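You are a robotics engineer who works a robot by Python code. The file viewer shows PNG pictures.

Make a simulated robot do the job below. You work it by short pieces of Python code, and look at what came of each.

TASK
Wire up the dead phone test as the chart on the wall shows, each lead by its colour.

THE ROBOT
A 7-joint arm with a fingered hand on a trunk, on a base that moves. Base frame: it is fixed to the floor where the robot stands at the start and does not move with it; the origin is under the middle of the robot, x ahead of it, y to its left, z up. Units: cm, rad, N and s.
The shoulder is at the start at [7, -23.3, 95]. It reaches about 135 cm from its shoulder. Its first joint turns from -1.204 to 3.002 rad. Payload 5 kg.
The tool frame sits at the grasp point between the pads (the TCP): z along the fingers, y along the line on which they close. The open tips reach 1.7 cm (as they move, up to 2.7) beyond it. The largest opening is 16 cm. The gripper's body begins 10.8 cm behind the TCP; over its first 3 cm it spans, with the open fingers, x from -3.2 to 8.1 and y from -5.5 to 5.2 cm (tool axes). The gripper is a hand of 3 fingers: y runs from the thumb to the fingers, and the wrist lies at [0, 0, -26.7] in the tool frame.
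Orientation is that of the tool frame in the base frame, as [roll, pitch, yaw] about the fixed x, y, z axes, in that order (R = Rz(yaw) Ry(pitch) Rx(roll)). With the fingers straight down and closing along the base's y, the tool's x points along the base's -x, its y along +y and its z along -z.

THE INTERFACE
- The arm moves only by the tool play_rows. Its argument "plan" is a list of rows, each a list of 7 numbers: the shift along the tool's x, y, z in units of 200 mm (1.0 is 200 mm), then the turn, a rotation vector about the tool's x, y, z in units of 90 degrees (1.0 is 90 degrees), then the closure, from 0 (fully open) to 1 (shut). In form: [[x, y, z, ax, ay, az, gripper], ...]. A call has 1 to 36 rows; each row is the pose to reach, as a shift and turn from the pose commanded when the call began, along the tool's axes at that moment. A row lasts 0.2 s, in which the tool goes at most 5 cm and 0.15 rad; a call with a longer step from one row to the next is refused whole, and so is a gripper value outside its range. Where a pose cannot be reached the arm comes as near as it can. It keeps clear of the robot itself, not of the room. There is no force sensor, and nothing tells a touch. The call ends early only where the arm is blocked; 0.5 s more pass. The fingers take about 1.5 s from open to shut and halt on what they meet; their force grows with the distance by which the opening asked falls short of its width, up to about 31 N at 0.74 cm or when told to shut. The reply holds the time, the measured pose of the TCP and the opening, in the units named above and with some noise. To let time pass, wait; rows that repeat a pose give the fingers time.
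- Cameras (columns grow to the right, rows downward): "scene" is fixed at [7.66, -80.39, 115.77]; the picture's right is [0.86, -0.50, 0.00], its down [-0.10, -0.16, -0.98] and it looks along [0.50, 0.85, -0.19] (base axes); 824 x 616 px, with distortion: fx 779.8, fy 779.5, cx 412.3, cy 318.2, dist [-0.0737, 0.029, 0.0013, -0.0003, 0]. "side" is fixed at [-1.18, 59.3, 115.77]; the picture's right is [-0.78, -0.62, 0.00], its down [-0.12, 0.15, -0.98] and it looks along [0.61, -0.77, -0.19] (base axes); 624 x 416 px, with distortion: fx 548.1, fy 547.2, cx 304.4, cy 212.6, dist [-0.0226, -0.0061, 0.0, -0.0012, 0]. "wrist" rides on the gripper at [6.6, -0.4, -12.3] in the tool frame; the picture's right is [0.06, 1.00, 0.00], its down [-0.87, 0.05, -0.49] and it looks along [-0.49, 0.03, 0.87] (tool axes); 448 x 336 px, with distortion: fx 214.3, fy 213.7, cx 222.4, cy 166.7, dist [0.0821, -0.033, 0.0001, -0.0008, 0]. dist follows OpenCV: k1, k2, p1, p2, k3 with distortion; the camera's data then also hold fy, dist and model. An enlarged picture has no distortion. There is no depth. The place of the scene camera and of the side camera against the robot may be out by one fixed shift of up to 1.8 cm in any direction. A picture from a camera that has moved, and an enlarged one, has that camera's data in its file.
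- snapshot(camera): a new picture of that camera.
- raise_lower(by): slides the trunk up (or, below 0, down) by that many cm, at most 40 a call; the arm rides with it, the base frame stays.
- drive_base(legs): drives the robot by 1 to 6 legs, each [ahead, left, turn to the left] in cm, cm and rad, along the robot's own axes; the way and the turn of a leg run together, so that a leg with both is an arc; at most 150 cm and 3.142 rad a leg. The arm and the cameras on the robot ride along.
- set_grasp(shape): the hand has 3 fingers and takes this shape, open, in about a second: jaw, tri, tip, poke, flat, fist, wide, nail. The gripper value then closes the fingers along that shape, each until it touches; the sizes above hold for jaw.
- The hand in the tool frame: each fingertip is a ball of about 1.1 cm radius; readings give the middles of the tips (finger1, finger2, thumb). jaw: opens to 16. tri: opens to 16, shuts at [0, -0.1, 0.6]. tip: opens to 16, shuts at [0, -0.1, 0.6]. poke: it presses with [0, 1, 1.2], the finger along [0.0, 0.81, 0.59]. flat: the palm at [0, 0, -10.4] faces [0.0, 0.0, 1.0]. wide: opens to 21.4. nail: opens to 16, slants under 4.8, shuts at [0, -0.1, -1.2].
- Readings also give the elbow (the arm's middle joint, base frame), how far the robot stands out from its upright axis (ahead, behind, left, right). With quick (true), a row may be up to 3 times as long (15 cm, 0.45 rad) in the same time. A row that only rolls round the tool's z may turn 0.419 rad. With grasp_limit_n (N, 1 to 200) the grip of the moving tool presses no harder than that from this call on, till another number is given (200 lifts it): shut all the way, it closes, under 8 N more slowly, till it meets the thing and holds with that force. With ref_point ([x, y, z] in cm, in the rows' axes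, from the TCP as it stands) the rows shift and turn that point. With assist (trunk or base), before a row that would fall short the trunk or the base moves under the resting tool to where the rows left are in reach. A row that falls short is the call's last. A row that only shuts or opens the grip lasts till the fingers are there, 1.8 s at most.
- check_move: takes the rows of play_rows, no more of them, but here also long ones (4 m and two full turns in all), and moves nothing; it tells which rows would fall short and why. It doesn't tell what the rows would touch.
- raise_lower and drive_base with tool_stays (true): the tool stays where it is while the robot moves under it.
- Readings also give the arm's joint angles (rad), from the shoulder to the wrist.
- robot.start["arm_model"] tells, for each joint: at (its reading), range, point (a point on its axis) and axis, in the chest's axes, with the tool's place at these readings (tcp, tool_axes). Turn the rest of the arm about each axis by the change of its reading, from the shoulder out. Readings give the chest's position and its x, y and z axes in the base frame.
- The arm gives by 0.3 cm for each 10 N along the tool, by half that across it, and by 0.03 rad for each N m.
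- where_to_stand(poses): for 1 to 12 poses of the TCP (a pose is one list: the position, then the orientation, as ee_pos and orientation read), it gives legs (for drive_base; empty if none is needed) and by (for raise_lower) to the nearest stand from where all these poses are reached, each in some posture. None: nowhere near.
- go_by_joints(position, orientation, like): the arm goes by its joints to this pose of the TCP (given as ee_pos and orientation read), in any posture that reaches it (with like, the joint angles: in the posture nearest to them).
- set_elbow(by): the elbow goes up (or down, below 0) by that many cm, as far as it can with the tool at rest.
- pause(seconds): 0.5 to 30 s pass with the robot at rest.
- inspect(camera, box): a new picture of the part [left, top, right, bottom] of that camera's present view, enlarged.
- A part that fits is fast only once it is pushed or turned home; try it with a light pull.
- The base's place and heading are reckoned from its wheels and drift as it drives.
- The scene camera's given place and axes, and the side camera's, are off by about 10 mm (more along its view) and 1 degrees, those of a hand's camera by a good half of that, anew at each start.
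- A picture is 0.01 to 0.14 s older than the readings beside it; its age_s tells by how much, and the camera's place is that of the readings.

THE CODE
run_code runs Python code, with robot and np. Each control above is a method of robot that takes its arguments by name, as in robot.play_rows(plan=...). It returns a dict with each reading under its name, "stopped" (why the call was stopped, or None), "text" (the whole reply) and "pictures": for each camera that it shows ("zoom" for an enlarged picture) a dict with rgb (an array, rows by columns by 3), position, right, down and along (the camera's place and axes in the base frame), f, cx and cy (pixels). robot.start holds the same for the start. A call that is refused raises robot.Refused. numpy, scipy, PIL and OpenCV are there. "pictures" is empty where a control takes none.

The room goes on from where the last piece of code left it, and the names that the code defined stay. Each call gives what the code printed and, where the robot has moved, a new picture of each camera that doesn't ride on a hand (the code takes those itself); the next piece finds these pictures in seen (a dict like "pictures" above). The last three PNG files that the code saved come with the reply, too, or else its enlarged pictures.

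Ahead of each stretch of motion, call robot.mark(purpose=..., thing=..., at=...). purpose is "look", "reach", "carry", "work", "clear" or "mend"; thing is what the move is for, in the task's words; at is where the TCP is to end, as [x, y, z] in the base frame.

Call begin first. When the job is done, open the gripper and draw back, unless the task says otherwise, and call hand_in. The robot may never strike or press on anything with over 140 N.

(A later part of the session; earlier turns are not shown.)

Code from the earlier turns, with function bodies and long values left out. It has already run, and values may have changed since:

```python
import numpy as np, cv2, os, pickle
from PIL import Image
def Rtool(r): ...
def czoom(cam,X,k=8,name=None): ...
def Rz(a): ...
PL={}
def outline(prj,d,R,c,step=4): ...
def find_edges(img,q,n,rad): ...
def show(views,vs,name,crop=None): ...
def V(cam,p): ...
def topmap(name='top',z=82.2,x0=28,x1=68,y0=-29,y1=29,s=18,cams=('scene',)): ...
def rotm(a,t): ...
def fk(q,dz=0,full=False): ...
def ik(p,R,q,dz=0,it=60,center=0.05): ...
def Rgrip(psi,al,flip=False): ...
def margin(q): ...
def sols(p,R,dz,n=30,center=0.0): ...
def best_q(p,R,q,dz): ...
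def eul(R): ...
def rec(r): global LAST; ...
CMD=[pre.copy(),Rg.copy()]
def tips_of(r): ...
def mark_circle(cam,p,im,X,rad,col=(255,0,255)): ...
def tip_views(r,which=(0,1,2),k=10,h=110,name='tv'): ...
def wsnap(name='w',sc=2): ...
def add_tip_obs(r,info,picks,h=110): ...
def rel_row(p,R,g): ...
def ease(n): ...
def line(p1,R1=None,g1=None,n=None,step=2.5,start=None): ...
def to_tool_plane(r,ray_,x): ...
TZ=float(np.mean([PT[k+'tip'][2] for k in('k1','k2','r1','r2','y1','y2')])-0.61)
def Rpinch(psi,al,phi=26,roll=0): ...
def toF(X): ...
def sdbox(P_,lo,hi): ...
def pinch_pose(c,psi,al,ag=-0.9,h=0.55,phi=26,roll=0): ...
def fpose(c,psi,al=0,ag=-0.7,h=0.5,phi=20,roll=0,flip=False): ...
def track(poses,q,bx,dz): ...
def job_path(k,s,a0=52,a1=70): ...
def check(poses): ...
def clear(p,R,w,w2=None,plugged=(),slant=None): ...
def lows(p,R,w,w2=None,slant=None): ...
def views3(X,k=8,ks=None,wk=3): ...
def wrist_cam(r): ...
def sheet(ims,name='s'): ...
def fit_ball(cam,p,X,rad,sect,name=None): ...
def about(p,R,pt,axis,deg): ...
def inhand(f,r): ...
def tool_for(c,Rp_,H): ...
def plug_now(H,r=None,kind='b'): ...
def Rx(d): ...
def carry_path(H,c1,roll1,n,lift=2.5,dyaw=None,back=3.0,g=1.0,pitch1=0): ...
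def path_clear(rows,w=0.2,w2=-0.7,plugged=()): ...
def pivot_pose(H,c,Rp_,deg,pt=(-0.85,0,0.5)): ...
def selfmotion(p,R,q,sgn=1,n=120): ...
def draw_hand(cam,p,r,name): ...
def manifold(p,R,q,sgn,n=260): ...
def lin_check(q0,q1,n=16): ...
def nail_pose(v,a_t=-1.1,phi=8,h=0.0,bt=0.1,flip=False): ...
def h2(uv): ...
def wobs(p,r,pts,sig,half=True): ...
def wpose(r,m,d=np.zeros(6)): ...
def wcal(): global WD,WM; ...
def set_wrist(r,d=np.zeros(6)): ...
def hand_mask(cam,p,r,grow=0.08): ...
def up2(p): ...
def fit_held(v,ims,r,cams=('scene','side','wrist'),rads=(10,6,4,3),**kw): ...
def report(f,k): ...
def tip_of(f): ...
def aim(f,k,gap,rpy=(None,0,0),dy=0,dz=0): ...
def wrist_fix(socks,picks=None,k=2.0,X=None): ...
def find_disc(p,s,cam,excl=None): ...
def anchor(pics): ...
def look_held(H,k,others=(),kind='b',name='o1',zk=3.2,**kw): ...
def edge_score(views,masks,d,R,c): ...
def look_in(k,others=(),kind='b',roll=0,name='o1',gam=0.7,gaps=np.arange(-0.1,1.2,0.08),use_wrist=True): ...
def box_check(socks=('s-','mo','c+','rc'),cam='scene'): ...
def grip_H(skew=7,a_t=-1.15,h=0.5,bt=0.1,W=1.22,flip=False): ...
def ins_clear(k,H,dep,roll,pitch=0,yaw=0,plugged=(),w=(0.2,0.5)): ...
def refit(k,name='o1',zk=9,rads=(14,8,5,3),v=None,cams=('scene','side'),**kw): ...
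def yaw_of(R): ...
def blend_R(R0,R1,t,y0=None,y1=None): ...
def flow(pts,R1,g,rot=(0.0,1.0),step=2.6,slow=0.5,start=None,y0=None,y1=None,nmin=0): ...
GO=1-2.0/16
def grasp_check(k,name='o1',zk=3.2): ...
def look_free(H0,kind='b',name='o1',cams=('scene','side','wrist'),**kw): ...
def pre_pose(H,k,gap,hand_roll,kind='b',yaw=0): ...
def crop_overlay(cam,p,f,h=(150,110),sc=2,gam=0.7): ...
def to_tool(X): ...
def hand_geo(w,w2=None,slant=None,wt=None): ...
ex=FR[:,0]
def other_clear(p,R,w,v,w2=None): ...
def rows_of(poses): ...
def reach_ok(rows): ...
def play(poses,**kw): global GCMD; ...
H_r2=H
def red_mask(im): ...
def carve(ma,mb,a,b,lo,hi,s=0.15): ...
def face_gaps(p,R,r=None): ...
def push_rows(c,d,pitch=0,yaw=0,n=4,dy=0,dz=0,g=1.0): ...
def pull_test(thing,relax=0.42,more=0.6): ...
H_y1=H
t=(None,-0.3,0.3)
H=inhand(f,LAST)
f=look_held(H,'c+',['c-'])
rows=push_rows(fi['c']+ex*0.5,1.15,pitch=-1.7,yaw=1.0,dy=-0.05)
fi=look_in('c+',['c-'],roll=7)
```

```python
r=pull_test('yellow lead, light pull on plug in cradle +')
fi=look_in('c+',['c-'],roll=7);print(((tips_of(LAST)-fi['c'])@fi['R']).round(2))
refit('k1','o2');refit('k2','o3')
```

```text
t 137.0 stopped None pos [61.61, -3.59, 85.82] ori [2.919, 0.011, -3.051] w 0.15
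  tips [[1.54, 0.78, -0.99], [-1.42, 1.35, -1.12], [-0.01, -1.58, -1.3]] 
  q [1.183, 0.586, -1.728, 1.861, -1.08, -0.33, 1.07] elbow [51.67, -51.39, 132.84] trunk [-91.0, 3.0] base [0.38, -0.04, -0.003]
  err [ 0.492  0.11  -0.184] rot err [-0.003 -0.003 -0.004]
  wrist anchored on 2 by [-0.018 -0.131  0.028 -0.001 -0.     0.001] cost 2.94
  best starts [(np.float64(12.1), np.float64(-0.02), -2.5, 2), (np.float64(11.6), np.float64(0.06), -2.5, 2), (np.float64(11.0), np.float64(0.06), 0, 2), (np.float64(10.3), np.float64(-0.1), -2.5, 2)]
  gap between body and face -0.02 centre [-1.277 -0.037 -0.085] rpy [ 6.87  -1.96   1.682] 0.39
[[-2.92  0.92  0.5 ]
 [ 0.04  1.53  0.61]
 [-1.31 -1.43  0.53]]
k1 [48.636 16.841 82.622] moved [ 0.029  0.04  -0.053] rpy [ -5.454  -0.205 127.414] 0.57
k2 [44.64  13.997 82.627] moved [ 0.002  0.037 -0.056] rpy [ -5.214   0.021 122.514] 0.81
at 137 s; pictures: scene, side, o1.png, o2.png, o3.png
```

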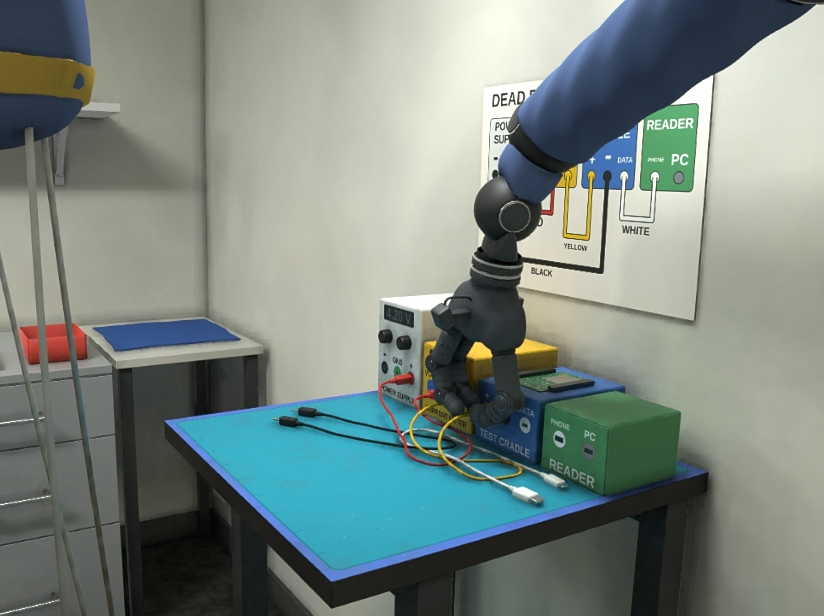

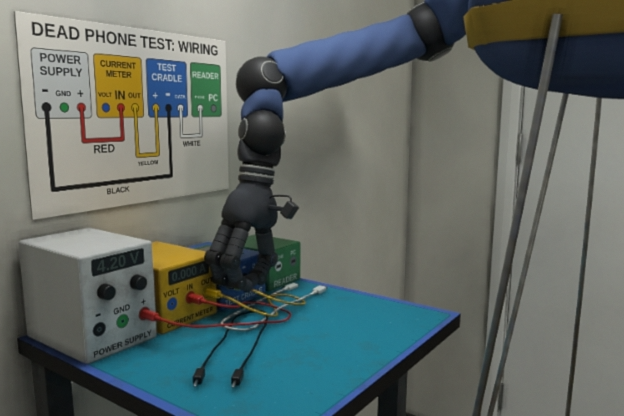

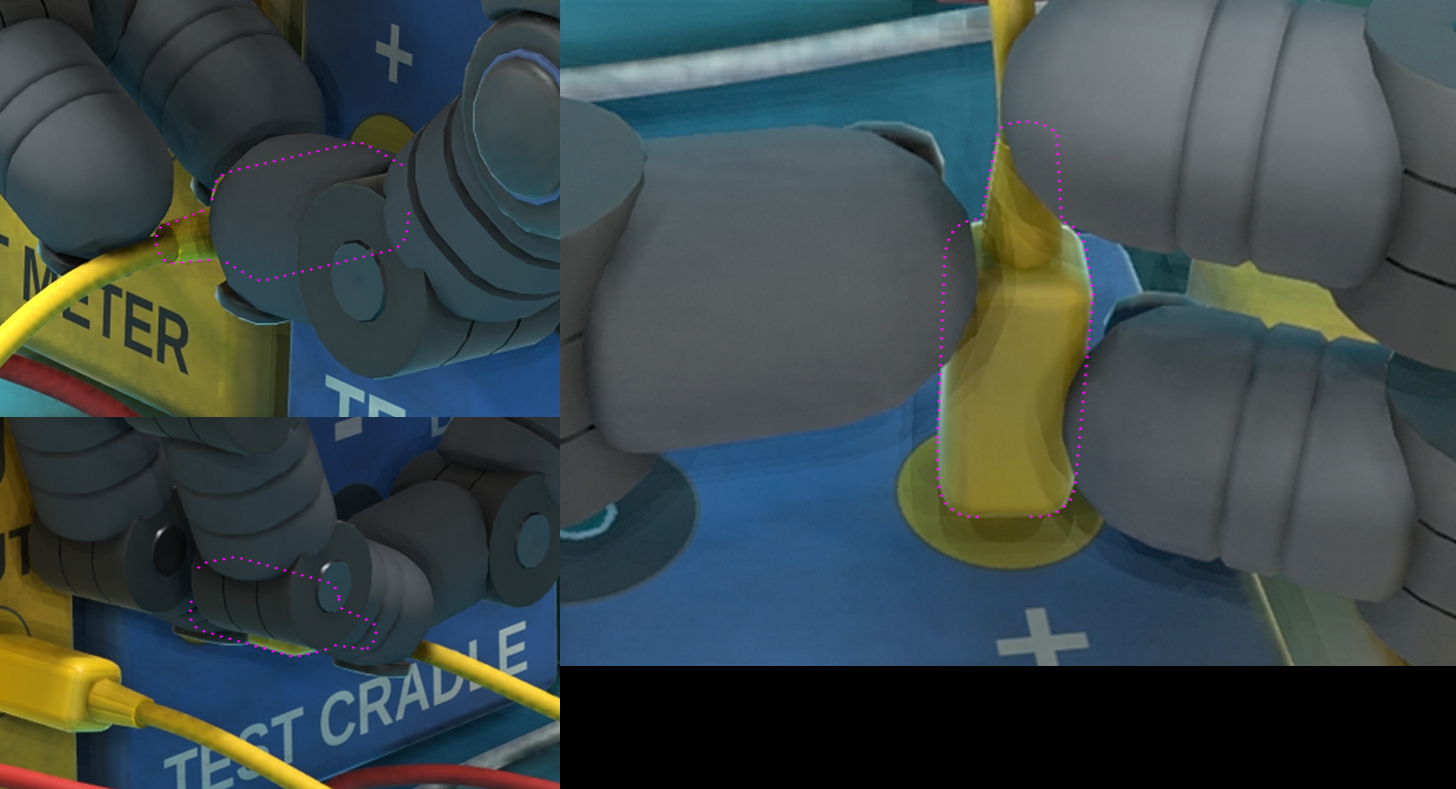

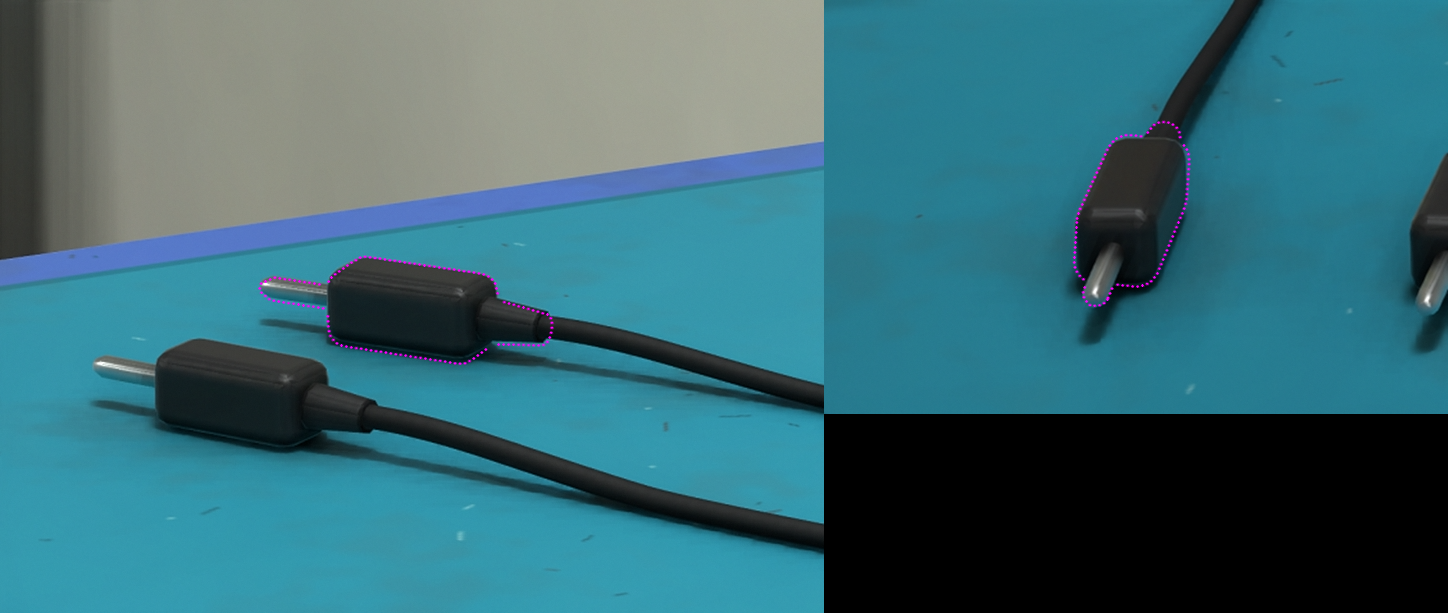

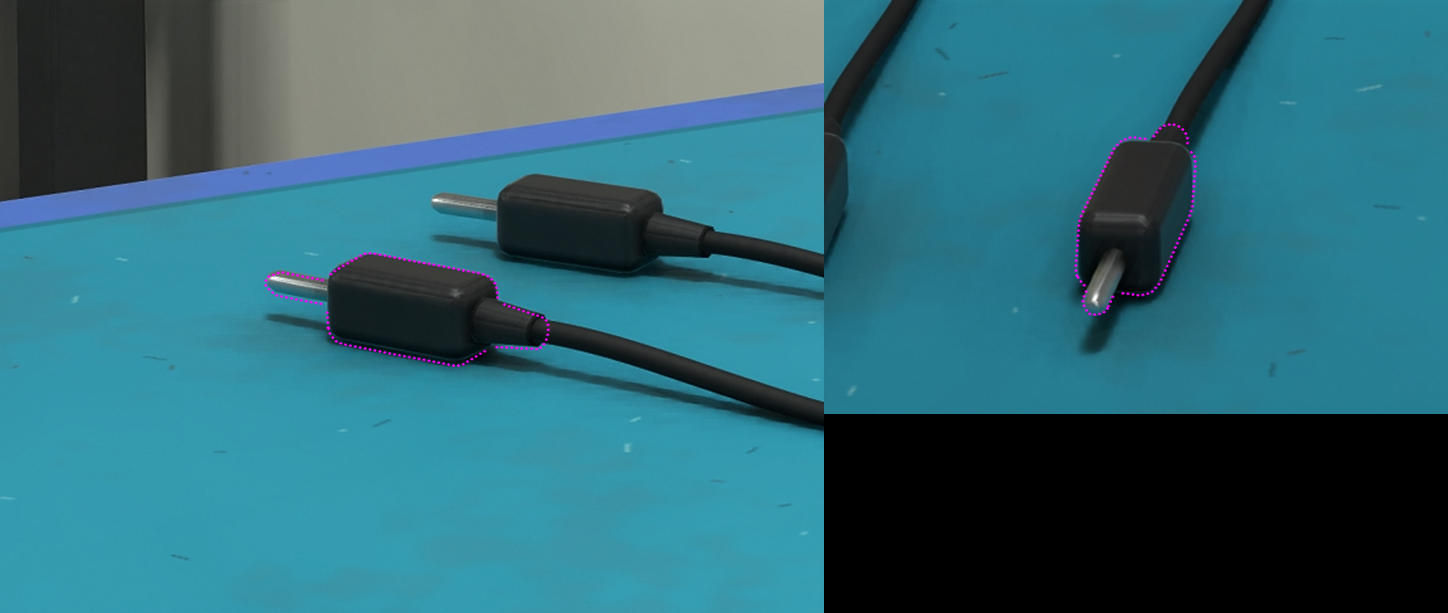

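```python
for k in('k1','k2'): PL[k]['R']=Rz(PL[k]['yaw']);PL[k]['c'][2]=TZ+0.6
def nail_pose2(v,xc=-1.36,phi=5,roll=0,b=0.0,h=-0.05,w=2.0):
    """plug centre at tool x=xc, hand rolled (finger side up) by roll; lowest nail at TZ+h; b shifts hand to finger side"""
    R=Rz(v['yaw']+np.radians(phi))@Rx(roll)@Rgrip(0,0);c=v['c'].copy()
    p=c-R@np.array([xc,-0.05-b,-0.65])
    p[2]+=h-[x for l,x in lows(p,R,w) if 'nail' in l][0];return p,R
def tips_rel(p,R,v,w):
    T=np.array([[1.5,1.1+w/2,-1.17],[-1.5,1.1+w/2,-1.17],[0,-1.2-w/2,-1.32]])@R.T+p;return ((T-v['c'])@Rz(v['yaw'])).round(2).tolist()
for roll in (0,3,4,5):
  for phi in (3,7):
    p,R=nail_pose2(PL['k1'],-1.38,phi,roll,-0.1,h=-0.09)
    print(roll,phi,p.round(2),other_clear(p,R,2.0,PL['k2'])['body'],other_clear(p,R,2.0,PL['k1'])['body'],tips_rel(p,R,PL['k1'],2.0),lows(p,R,2)[:4])
```

```text
0 3 [49.57 15.82 82.07] (-0.4, 'f2m') (0.42, 'f2d') [[-2.98, 1.9, 0.57], [0.01, 2.05, 0.57], [-1.26, -2.32, 0.72]] [('f1nail', -0.09), ('f2nail', -0.09), ('tnail', -0.04), ('f1d', 0.14)]
0 7 [49.64 15.89 82.07] (-0.4, 'f2m') (0.41, 'f2d') [[-3.11, 1.68, 0.57], [-0.13, 2.05, 0.57], [-1.1, -2.4, 0.72]] [('f1nail', -0.09), ('f2nail', -0.09), ('tnail', -0.04), ('f1d', 0.14)]
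3 3 [49.54 15.8  82.11] (-0.14, 'f2d') (0.4, 'f2d') [[-2.98, 1.87, 0.72], [0.01, 2.02, 0.72], [-1.26, -2.35, 0.64]] [('tnail', -0.09), ('f1nail', 0.03), ('f2nail', 0.03), ('td', 0.09)]
3 7 [49.61 15.87 82.11] (-0.13, 'f2m') (0.4, 'f2d') [[-3.1, 1.65, 0.72], [-0.13, 2.02, 0.72], [-1.09, -2.43, 0.64]] [('tnail', -0.09), ('f1nail', 0.03), ('f2nail', 0.03), ('td', 0.09)]
4 3 [49.53 15.79 82.14] (-0.04, 'f2d') (0.41, 'f2d') [[-2.98, 1.86, 0.78], [0.01, 2.01, 0.78], [-1.26, -2.36, 0.63]] [('tnail', -0.09), ('td', 0.08), ('f1nail', 0.09), ('f2nail', 0.09)]
4 7 [49.6  15.86 82.14] (-0.02, 'f2d') (0.4, 'f2d') [[-3.1, 1.64, 0.78], [-0.13, 2.01, 0.78], [-1.09, -2.44, 0.63]] [('tnail', -0.09), ('td', 0.08), ('f1nail', 0.09), ('f2nail', 0.09)]
5 3 [49.53 15.79 82.17] (0.06, 'f2d') (0.41, 'f2d') [[-2.98, 1.84, 0.85], [0.02, 2.0, 0.85], [-1.26, -2.37, 0.62]] [('tnail', -0.09), ('td', 0.07), ('f1nail', 0.14), ('f2nail', 0.14)]
5 7 [49.6  15.85 82.17] (0.08, 'f2d') (0.4, 'f2d') [[-3.1, 1.63, 0.85], [-0.12, 2.0, 0.85], [-1.09, -2.45, 0.62]] [('tnail', -0.09), ('td', 0.07), ('f1nail', 0.14), ('f2nail', 0.14)]
at 137 s; pictures: none, as the robot has not moved
```

```python
def let_go(thing,w=1.55,fwd=0.3):
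    p0,R0=CMD[0]+ex*fwd,CMD[1].copy();up=-R0[:,2];g=1-w/16
    out=[(p0,R0,g),(p0-ex*0.2+up*0.7,R0,g),(p0-ex*0.6+up*1.6,R0,GO),(p0-ex*1.3+up*2.7,R0,GO)]
    robot.mark(purpose='clear',thing=thing,at=out[-1][0].tolist());return play(out,grasp_limit_n=6)
H_y2=H
r=let_go('yellow lead, second plug',fwd=0.15)
pg,Rg=nail_pose2(PL['k1'],-1.38,5,4.5,-0.12,h=-0.06);hov=pg+np.array([0,0,2.0])
rows=flow([CMD[0]+np.array([-2.5,1.0,2.5]),np.array([52,7,92.]),hov+np.array([0.3,-0.5,5]),hov],Rg,GO,rot=(0.0,0.93),step=3.0)
print(len(rows),path_clear(rows,2,2,('mi','s+','mo','c+')))
if reach_ok(rows):
    robot.mark(purpose='reach',thing='black lead, first plug',at=pg.tolist())
    r=play(rows)
    f,Tf=grasp_check('k1')
    fi=look_in('c+',roll=7,use_wrist=False,name='o3')
```

```text
t 138.3 stopped None pos [59.95, -4.41, 88.57] ori [2.919, 0.011, -3.049] w 1.8
  tips [[1.48, 2.11, -1.13], [-1.49, 2.08, -1.12], [-0.02, -2.15, -1.37]] 
  q [1.204, 0.611, -1.724, 1.925, -1.107, -0.33, 1.114] elbow [51.87, -52.6, 134.12] trunk [-91.0, 3.0] base [0.36, -0.04, -0.003]
  err [-0.054 -0.065 -0.066] rot err [-0.003 -0.003 -0.002]
20 ({}, np.float64(1.9043266858024734), np.float64(0.14319394356833437))
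t 142.7 stopped None pos [49.69, 15.85, 84.13] ori [3.06, 0.002, -0.835] w 1.81
  tips [[1.48, 2.11, -1.13], [-1.49, 2.08, -1.12], [-0.02, -2.15, -1.37]] 
  q [1.353, -0.01, -2.054, 1.74, -1.175, -0.23, -0.557] elbow [61.44, -19.3, 138.33] trunk [-91.0, 3.0] base [0.36, -0.04, -0.003]
  err [ 0.11   0.016 -0.046] rot err [-0.001  0.004 -0.004]
  seen from wrist: shift [ 0.017 -0.177  0.   ] dyaw 0.2 med 0.43
  shut tips in plug frame [[-3.06, 1.23, 2.73], [-0.07, 1.47, 2.73], [-1.31, -1.76, 2.63]] open [[-3.08, 1.83, 2.76], [-0.12, 2.04, 2.75], [-1.25, -2.3, 2.65]]
  best starts [(np.float64(11.7), np.float64(-0.02), -2.5, 0), (np.float64(10.6), np.float64(-0.02), -2.5, -2), (np.float64(10.6), np.float64(-0.1), -2.5, 0), (np.float64(10.5), np.float64(-0.02), -2.5, 2)]
  gap between body and face -0.00 centre [-1.296 -0.014 -0.054] rpy [ 3.237 -0.962  1.486] 0.41
at 143 s; pictures: scene, side, o1.png, o3.png
```

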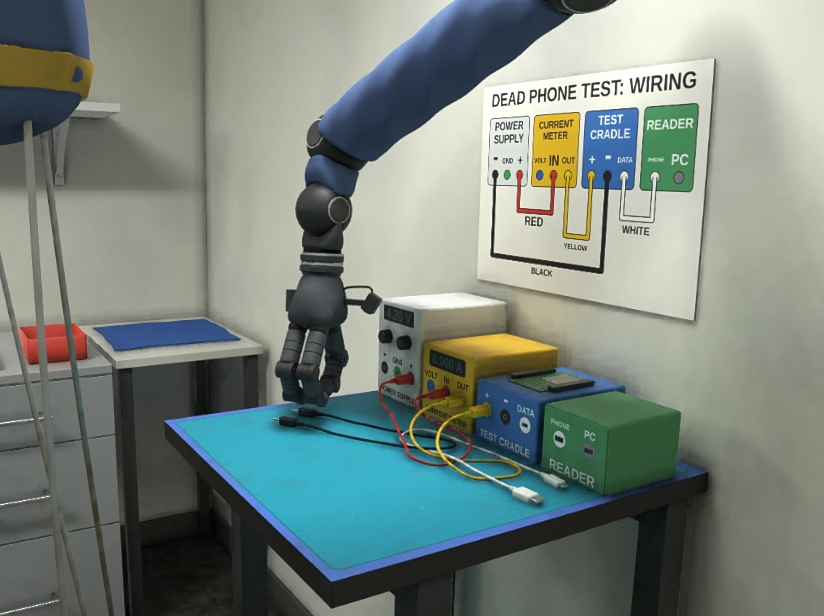

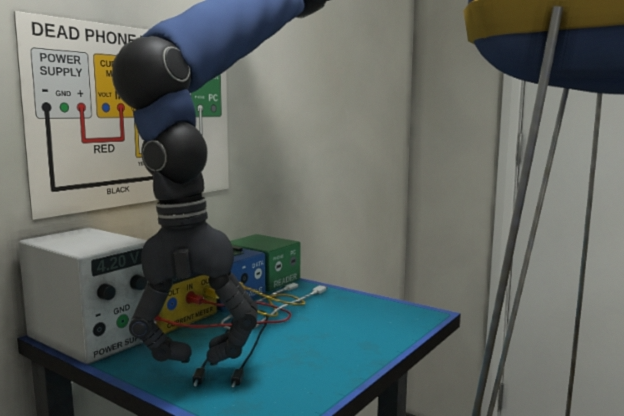

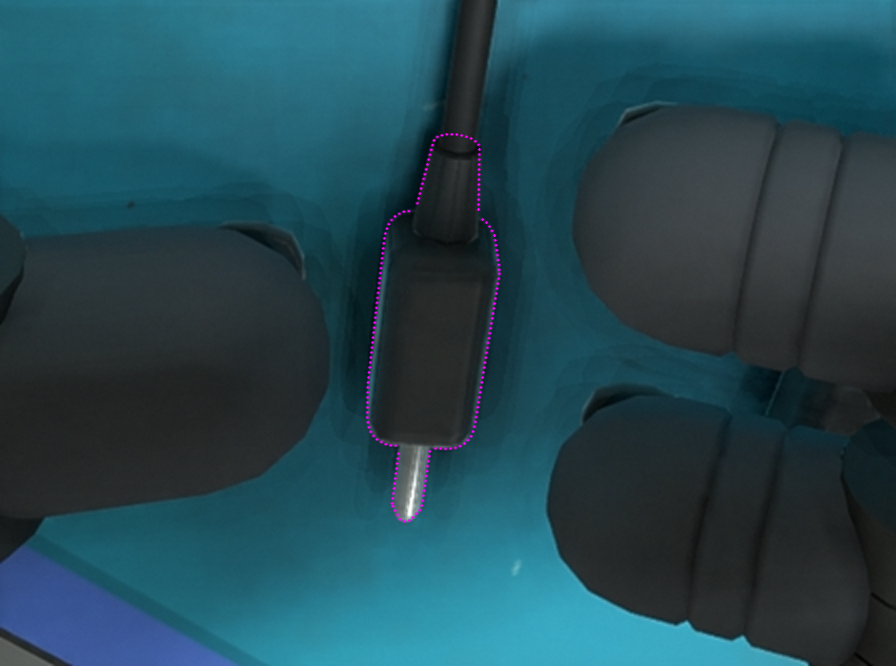

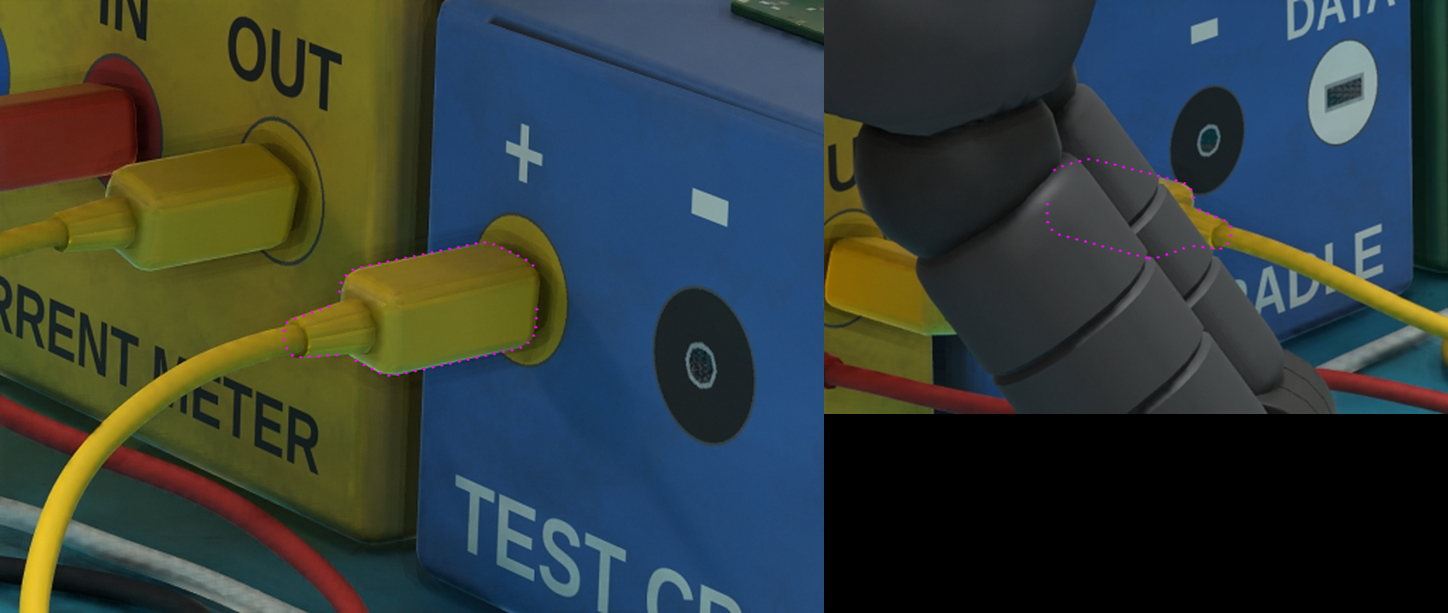

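```python
for Hh,nm in((H_y2,'y2'),(H_y1,'y1'),(H_r2,'r2')):
  for roll in (-20,-15,-10,-5,0,5,10):
    pin,Rin=pre_pose(Hh,'s-',-1.42,roll)
    print(nm,roll,clear(pin,Rin,0.8,-0.6,('s+',)))
```

```text
y2 -20 {'supply': (0.13, 'f2d'), 'knob1': (0.68, 'tm'), 'knob2': (0.23, 'tdrum')}
y2 -15 {'supply': (-0.03, 'palm'), 'knob1': (1.05, 'tm'), 'knob2': (-0.18, 'tdrum')}
y2 -10 {'supply': (-0.26, 'palm'), 'knob1': (1.45, 'tm'), 'knob2': (-0.2, 'tdrum')}
y2 -5 {'supply': (-0.14, 'palm'), 'knob2': (-0.2, 'tdrum')}
y2 0 {'supply': (-0.09, 'palm'), 'knob2': (-0.22, 'tdrum')}
y2 5 {'supply': (-0.11, 'palm'), 'knob2': (-0.21, 'tdrum'), 'plug s+': (1.3, 'tm')}
y2 10 {'supply': (-0.26, 'palm'), 'knob2': (-0.21, 'tdrum'), 'plug s+': (0.86, 'tm')}
y1 -20 {'supply': (0.0, 'f2d'), 'knob1': (1.01, 'tm'), 'knob2': (0.34, 'tdrum')}
y1 -15 {'supply': (-0.24, 'palm'), 'knob1': (1.35, 'tm'), 'knob2': (0.31, 'tdrum')}
y1 -10 {'supply': (-0.39, 'palm'), 'knob2': (0.27, 'tp')}
y1 -5 {'supply': (-0.28, 'palm'), 'knob2': (0.24, 'tp')}
y1 0 {'supply': (-0.24, 'palm'), 'knob2': (0.2, 'tdrum')}
y1 5 {'supply': (-0.28, 'palm'), 'knob2': (0.16, 'tp'), 'plug s+': (1.18, 'tm')}
y1 10 {'supply': (-0.47, 'f2p'), 'knob2': (0.14, 'tp'), 'plug s+': (0.73, 'tm')}
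r2 -20 {'supply': (0.15, 'f2d'), 'knob1': (0.81, 'tm'), 'knob2': (0.25, 'tdrum')}
r2 -15 {'supply': (0.15, 'f2d'), 'knob1': (1.16, 'tm'), 'knob2': (0.11, 'tdrum')}
r2 -10 {'supply': (-0.03, 'palm'), 'knob2': (0.11, 'tdrum')}
r2 -5 {'supply': (0.06, 'palm'), 'knob2': (0.11, 'tdrum')}
r2 0 {'supply': (0.11, 'palm'), 'knob2': (0.11, 'tdrum')}
r2 5 {'supply': (0.09, 'palm'), 'knob2': (0.11, 'tdrum'), 'plug s+': (1.31, 'tm')}
r2 10 {'supply': (0.01, 'palm'), 'knob2': (0.12, 'tdrum'), 'plug s+': (0.85, 'tm')}
at 143 s; pictures: none, as the robot has not moved
```

```python
pg2=pg+Rz(PL['k1']['yaw'])@np.array([0.0,-0.05,0.0])
robot.mark(purpose='reach',thing='black lead, first plug',at=pg2.tolist())
r=play([(pg2+[0,0,1.2],Rg,GO),(pg2+[0,0,0.4],Rg,GO),(pg2,Rg,GO),(pg2,Rg,1.0)],grasp_limit_n=6)
f,H=look_free(H_y1,name='o2');print(H)
```

```text
t 144.6 stopped None pos [49.7, 15.91, 82.18] ori [3.06, 0.002, -0.835] w 0.53
  tips [[1.53, 0.68, -1.1], [-1.47, 1.49, -1.2], [-0.01, -1.86, -1.22]] 
  q [1.328, -0.017, -2.068, 1.707, -1.157, -0.243, -0.579] elbow [60.71, -18.93, 137.39] trunk [-91.0, 3.0] base [0.36, -0.04, -0.003]
  err [0.08  0.045 0.004] rot err [-0.001  0.004 -0.004]
  plug rpy [ -0.235  -1.216 133.276] skew -1.2 med 0.52
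  tips in plug frame [[-2.96, 0.78, 0.77], [0.05, 1.52, 0.88], [-1.48, -1.79, 0.64]]
(array([-1.462, -0.098, -0.453]), array([[-1.   ,  0.019,  0.019],
       [ 0.021,  0.996,  0.085],
       [-0.018,  0.086, -0.996]]))
at 145 s; pictures: scene, side, o2.png
```

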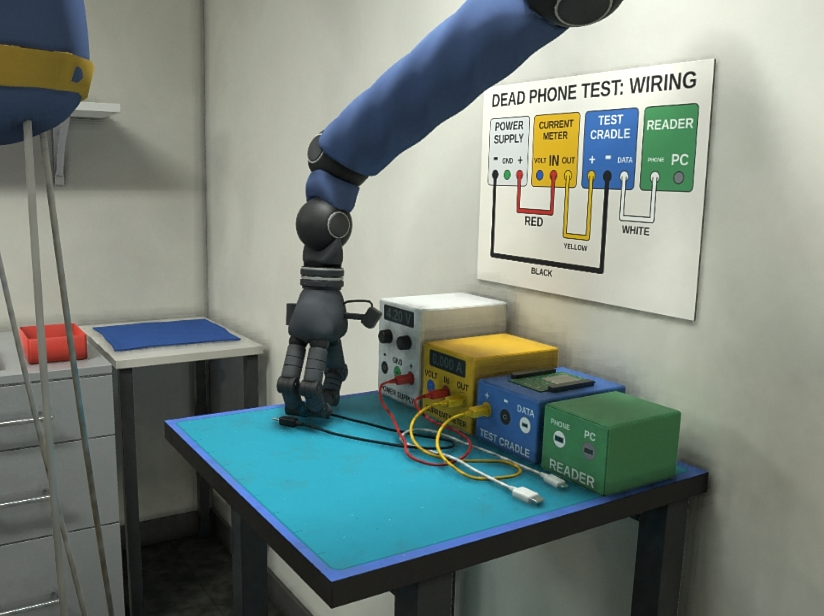

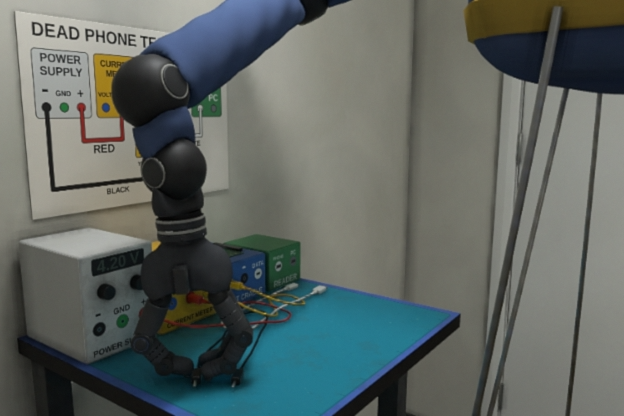

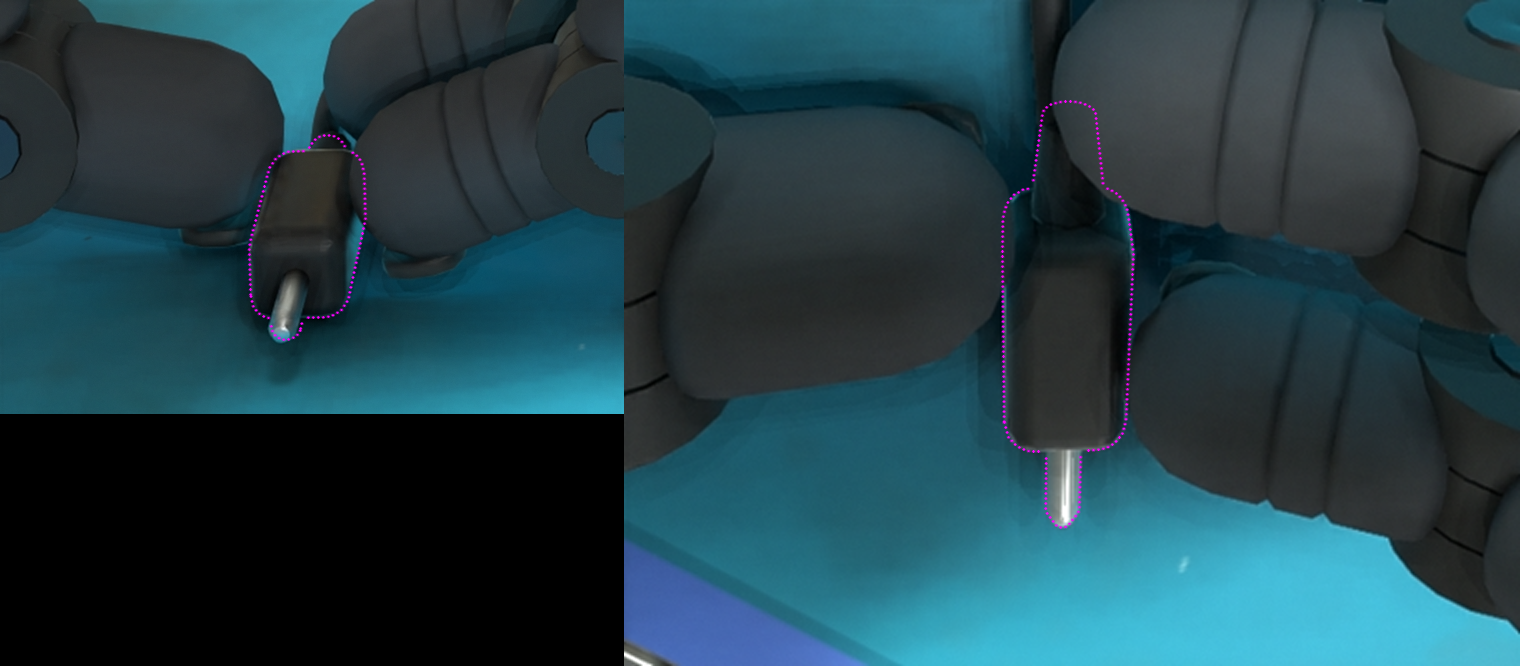

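```python
X=f['c']+np.array([0,0,0.3]);a=czoom('side',X,12);b=czoom('scene',X,12);w=up2(czoom('wrist',f['c'],3.2))
g_=lambda im:np.clip(255*(im/255.)**0.6,0,255).astype(np.uint8)
Image.fromarray(np.vstack([np.hstack([cv2.resize(g_(a['rgb']),(936,624)),cv2.resize(g_(w['rgb']),(832,624))])])).save('s.png')
Image.fromarray(g_(b['rgb'])).save('s2.png')
```

```text
at 145 s; pictures: s.png, s2.png
```

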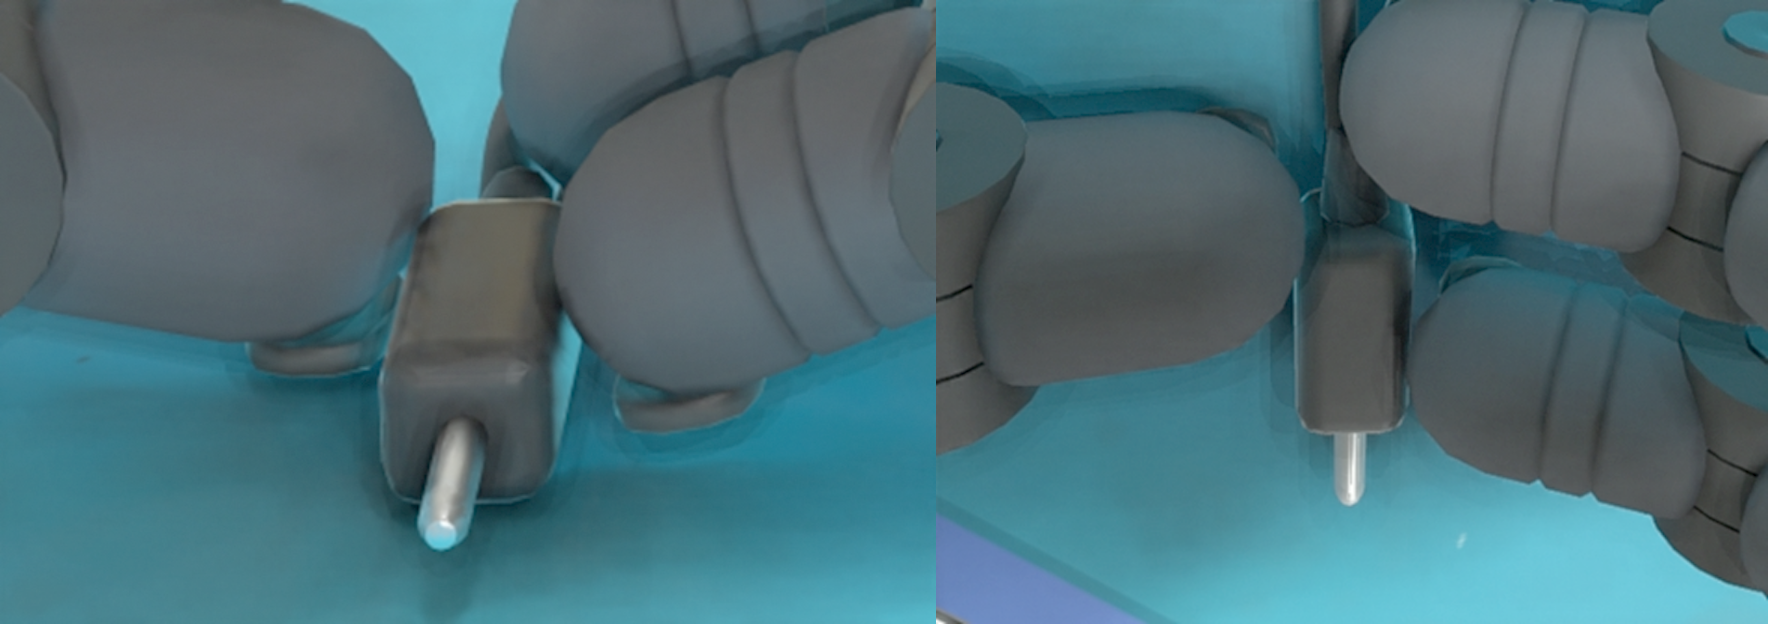

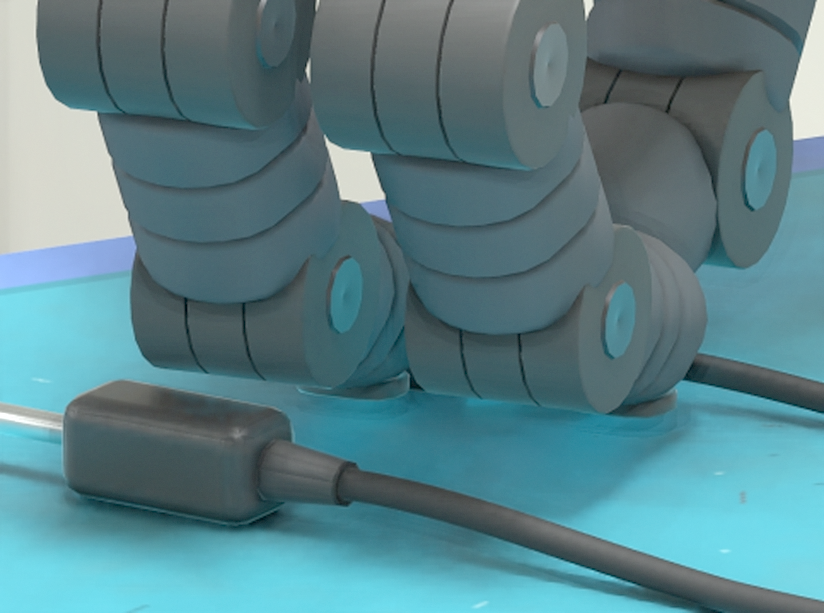

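```python
ax=Rz(PL['k1']['yaw']+np.radians(5))[:,0];tn=tips_of(LAST)[2]-[0,0,1.2]
p1,R1=about(CMD[0],CMD[1],tn,ax,-3.5)
print(p1-CMD[0],other_clear(CMD[0],CMD[1],0.8,PL['k2']),other_clear(p1,R1,0.8,PL['k2']))
robot.mark(purpose='reach',thing='black lead, first plug',at=p1.tolist())
r=play([about(CMD[0],CMD[1],tn,ax,-1.8)+(1.0,),(p1,R1,1.0)])
f,H=look_free(H,name='o2');print(H)
```

```text
[-0.003 -0.003 -0.125] {'body': (0.2, 'f2m'), 'relief': (0.66, 'f2m'), 'cable': (0.79, 'f2m'), 'pin': (0.72, 'f2drum')} {'body': (-0.18, 'f2m'), 'relief': (0.29, 'f2m'), 'cable': (0.42, 'f2m'), 'pin': (0.33, 'f2drum')}
t 145.5 stopped None pos [49.7, 15.88, 82.25] ori [3.116, 0.003, -0.827] w 0.29
  tips [[1.53, 0.68, -1.1], [-1.47, 1.42, -1.15], [-0.01, -1.56, -1.36]] 
  q [1.328, 0.0, -2.073, 1.745, -1.126, -0.305, -0.578] elbow [61.38, -19.94, 136.95] trunk [-91.0, 3.0] base [0.36, -0.04, -0.003]
  err [0.083 0.018 0.199] rot err [-0.003  0.008  0.004]
  plug rpy [ -6.372  -3.99  133.191] skew -0.7 med 0.40
  tips in plug frame [[-2.95, 0.7, 0.98], [0.06, 1.41, 0.93], [-1.42, -1.56, 0.83]]
(array([-1.479, -0.108, -0.422]), array([[-0.998,  0.003,  0.067],
       [ 0.012,  0.991,  0.136],
       [-0.066,  0.136, -0.988]]))
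at 145 s; pictures: scene, side, o2.png
```

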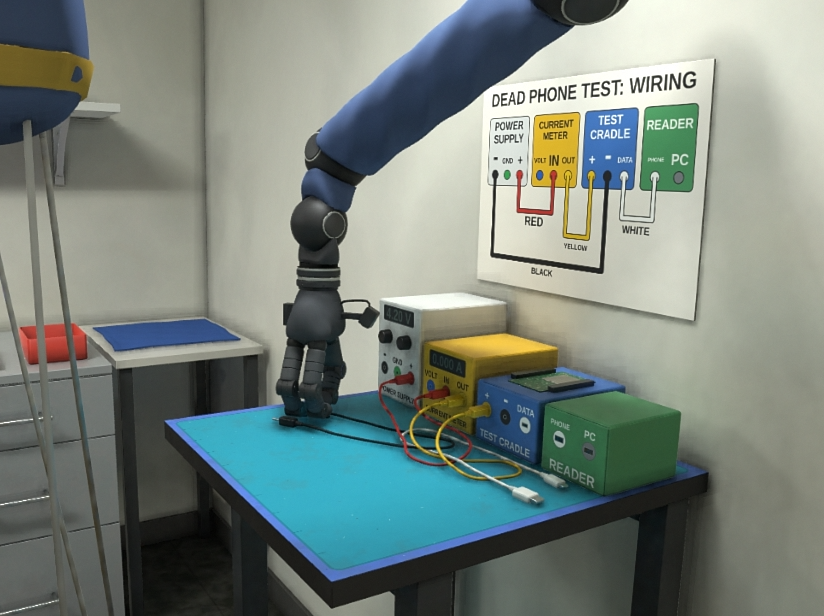

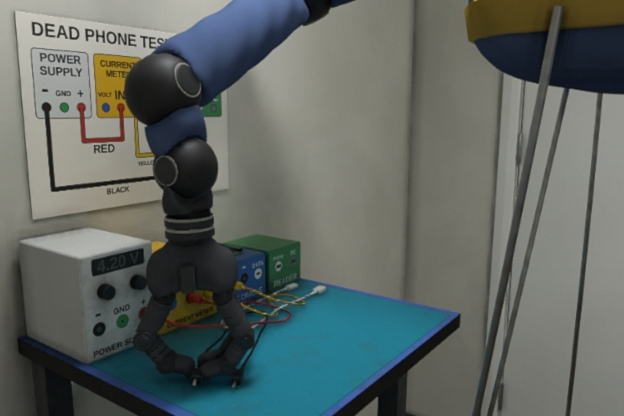

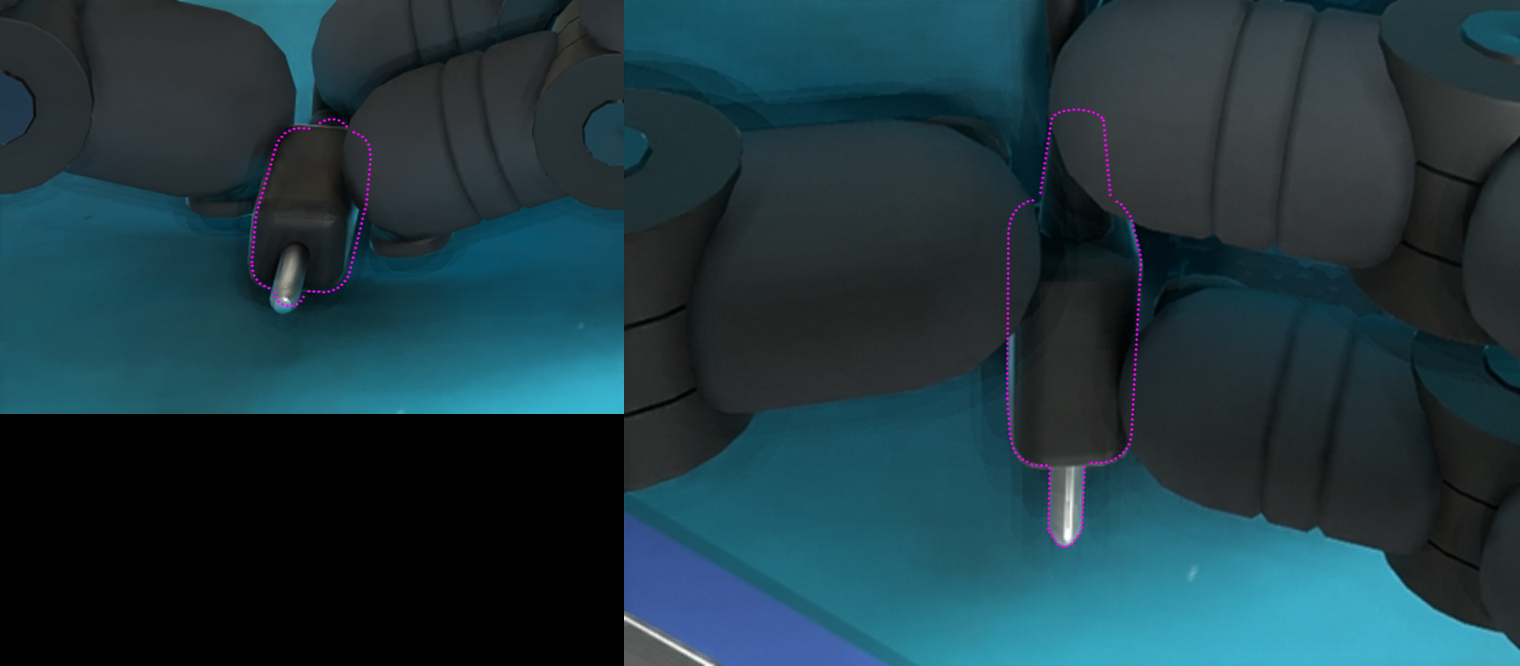

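```python
p1,R1=CMD[0].copy(),CMD[1].copy()
robot.mark(purpose='carry',thing='black lead, first plug',at=(p1+[0,0,2.2]).tolist())
r=play([(p1+[0,0,z],R1,1.0) for z in (0.6,1.4,2.2)])
H0=(np.array([-1.47,-0.1,-0.6]),H_y1[1]@Rz(0.03))
f,H=look_free(H0,name='o2');print(H)
ims=look_free.ims
Image.fromarray(np.hstack([crop_overlay('scene',ims[0],f,h=(170,130),sc=2,gam=0.55),crop_overlay('side',ims[1],f,h=(170,130),sc=2,gam=0.55)])).save('s.png')
refit('k2','o1')
```

```text
t 146.5 stopped None pos [49.76, 16.0, 84.05] ori [3.122, 0.001, -0.826] w 0.29
  tips [[1.53, 0.68, -1.1], [-1.47, 1.42, -1.15], [-0.01, -1.56, -1.36]] 
  q [1.351, 0.005, -2.058, 1.778, -1.145, -0.3, -0.555] elbow [61.57, -20.55, 138.12] trunk [-91.0, 3.0] base [0.36, -0.04, -0.003]
  err [ 0.143  0.138 -0.201] rot err [-0.001  0.002  0.005]
  plug rpy [ -5.869  -1.503 132.86 ] skew -0.2 med 0.40
  tips in plug frame [[-2.84, 0.69, 0.65], [0.16, 1.42, 0.72], [-1.3, -1.57, 0.6]]
(array([-1.327, -0.074, -0.606]), array([[-1.   ,  0.001,  0.025],
       [ 0.004,  0.993,  0.122],
       [-0.025,  0.122, -0.992]]))
k2 [44.535 13.951 82.666] moved [-0.105 -0.046 -0.004] rpy [  9.001  -0.117 122.881] 0.5
at 146 s; pictures: scene, side, o2.png, s.png, o1.png
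```

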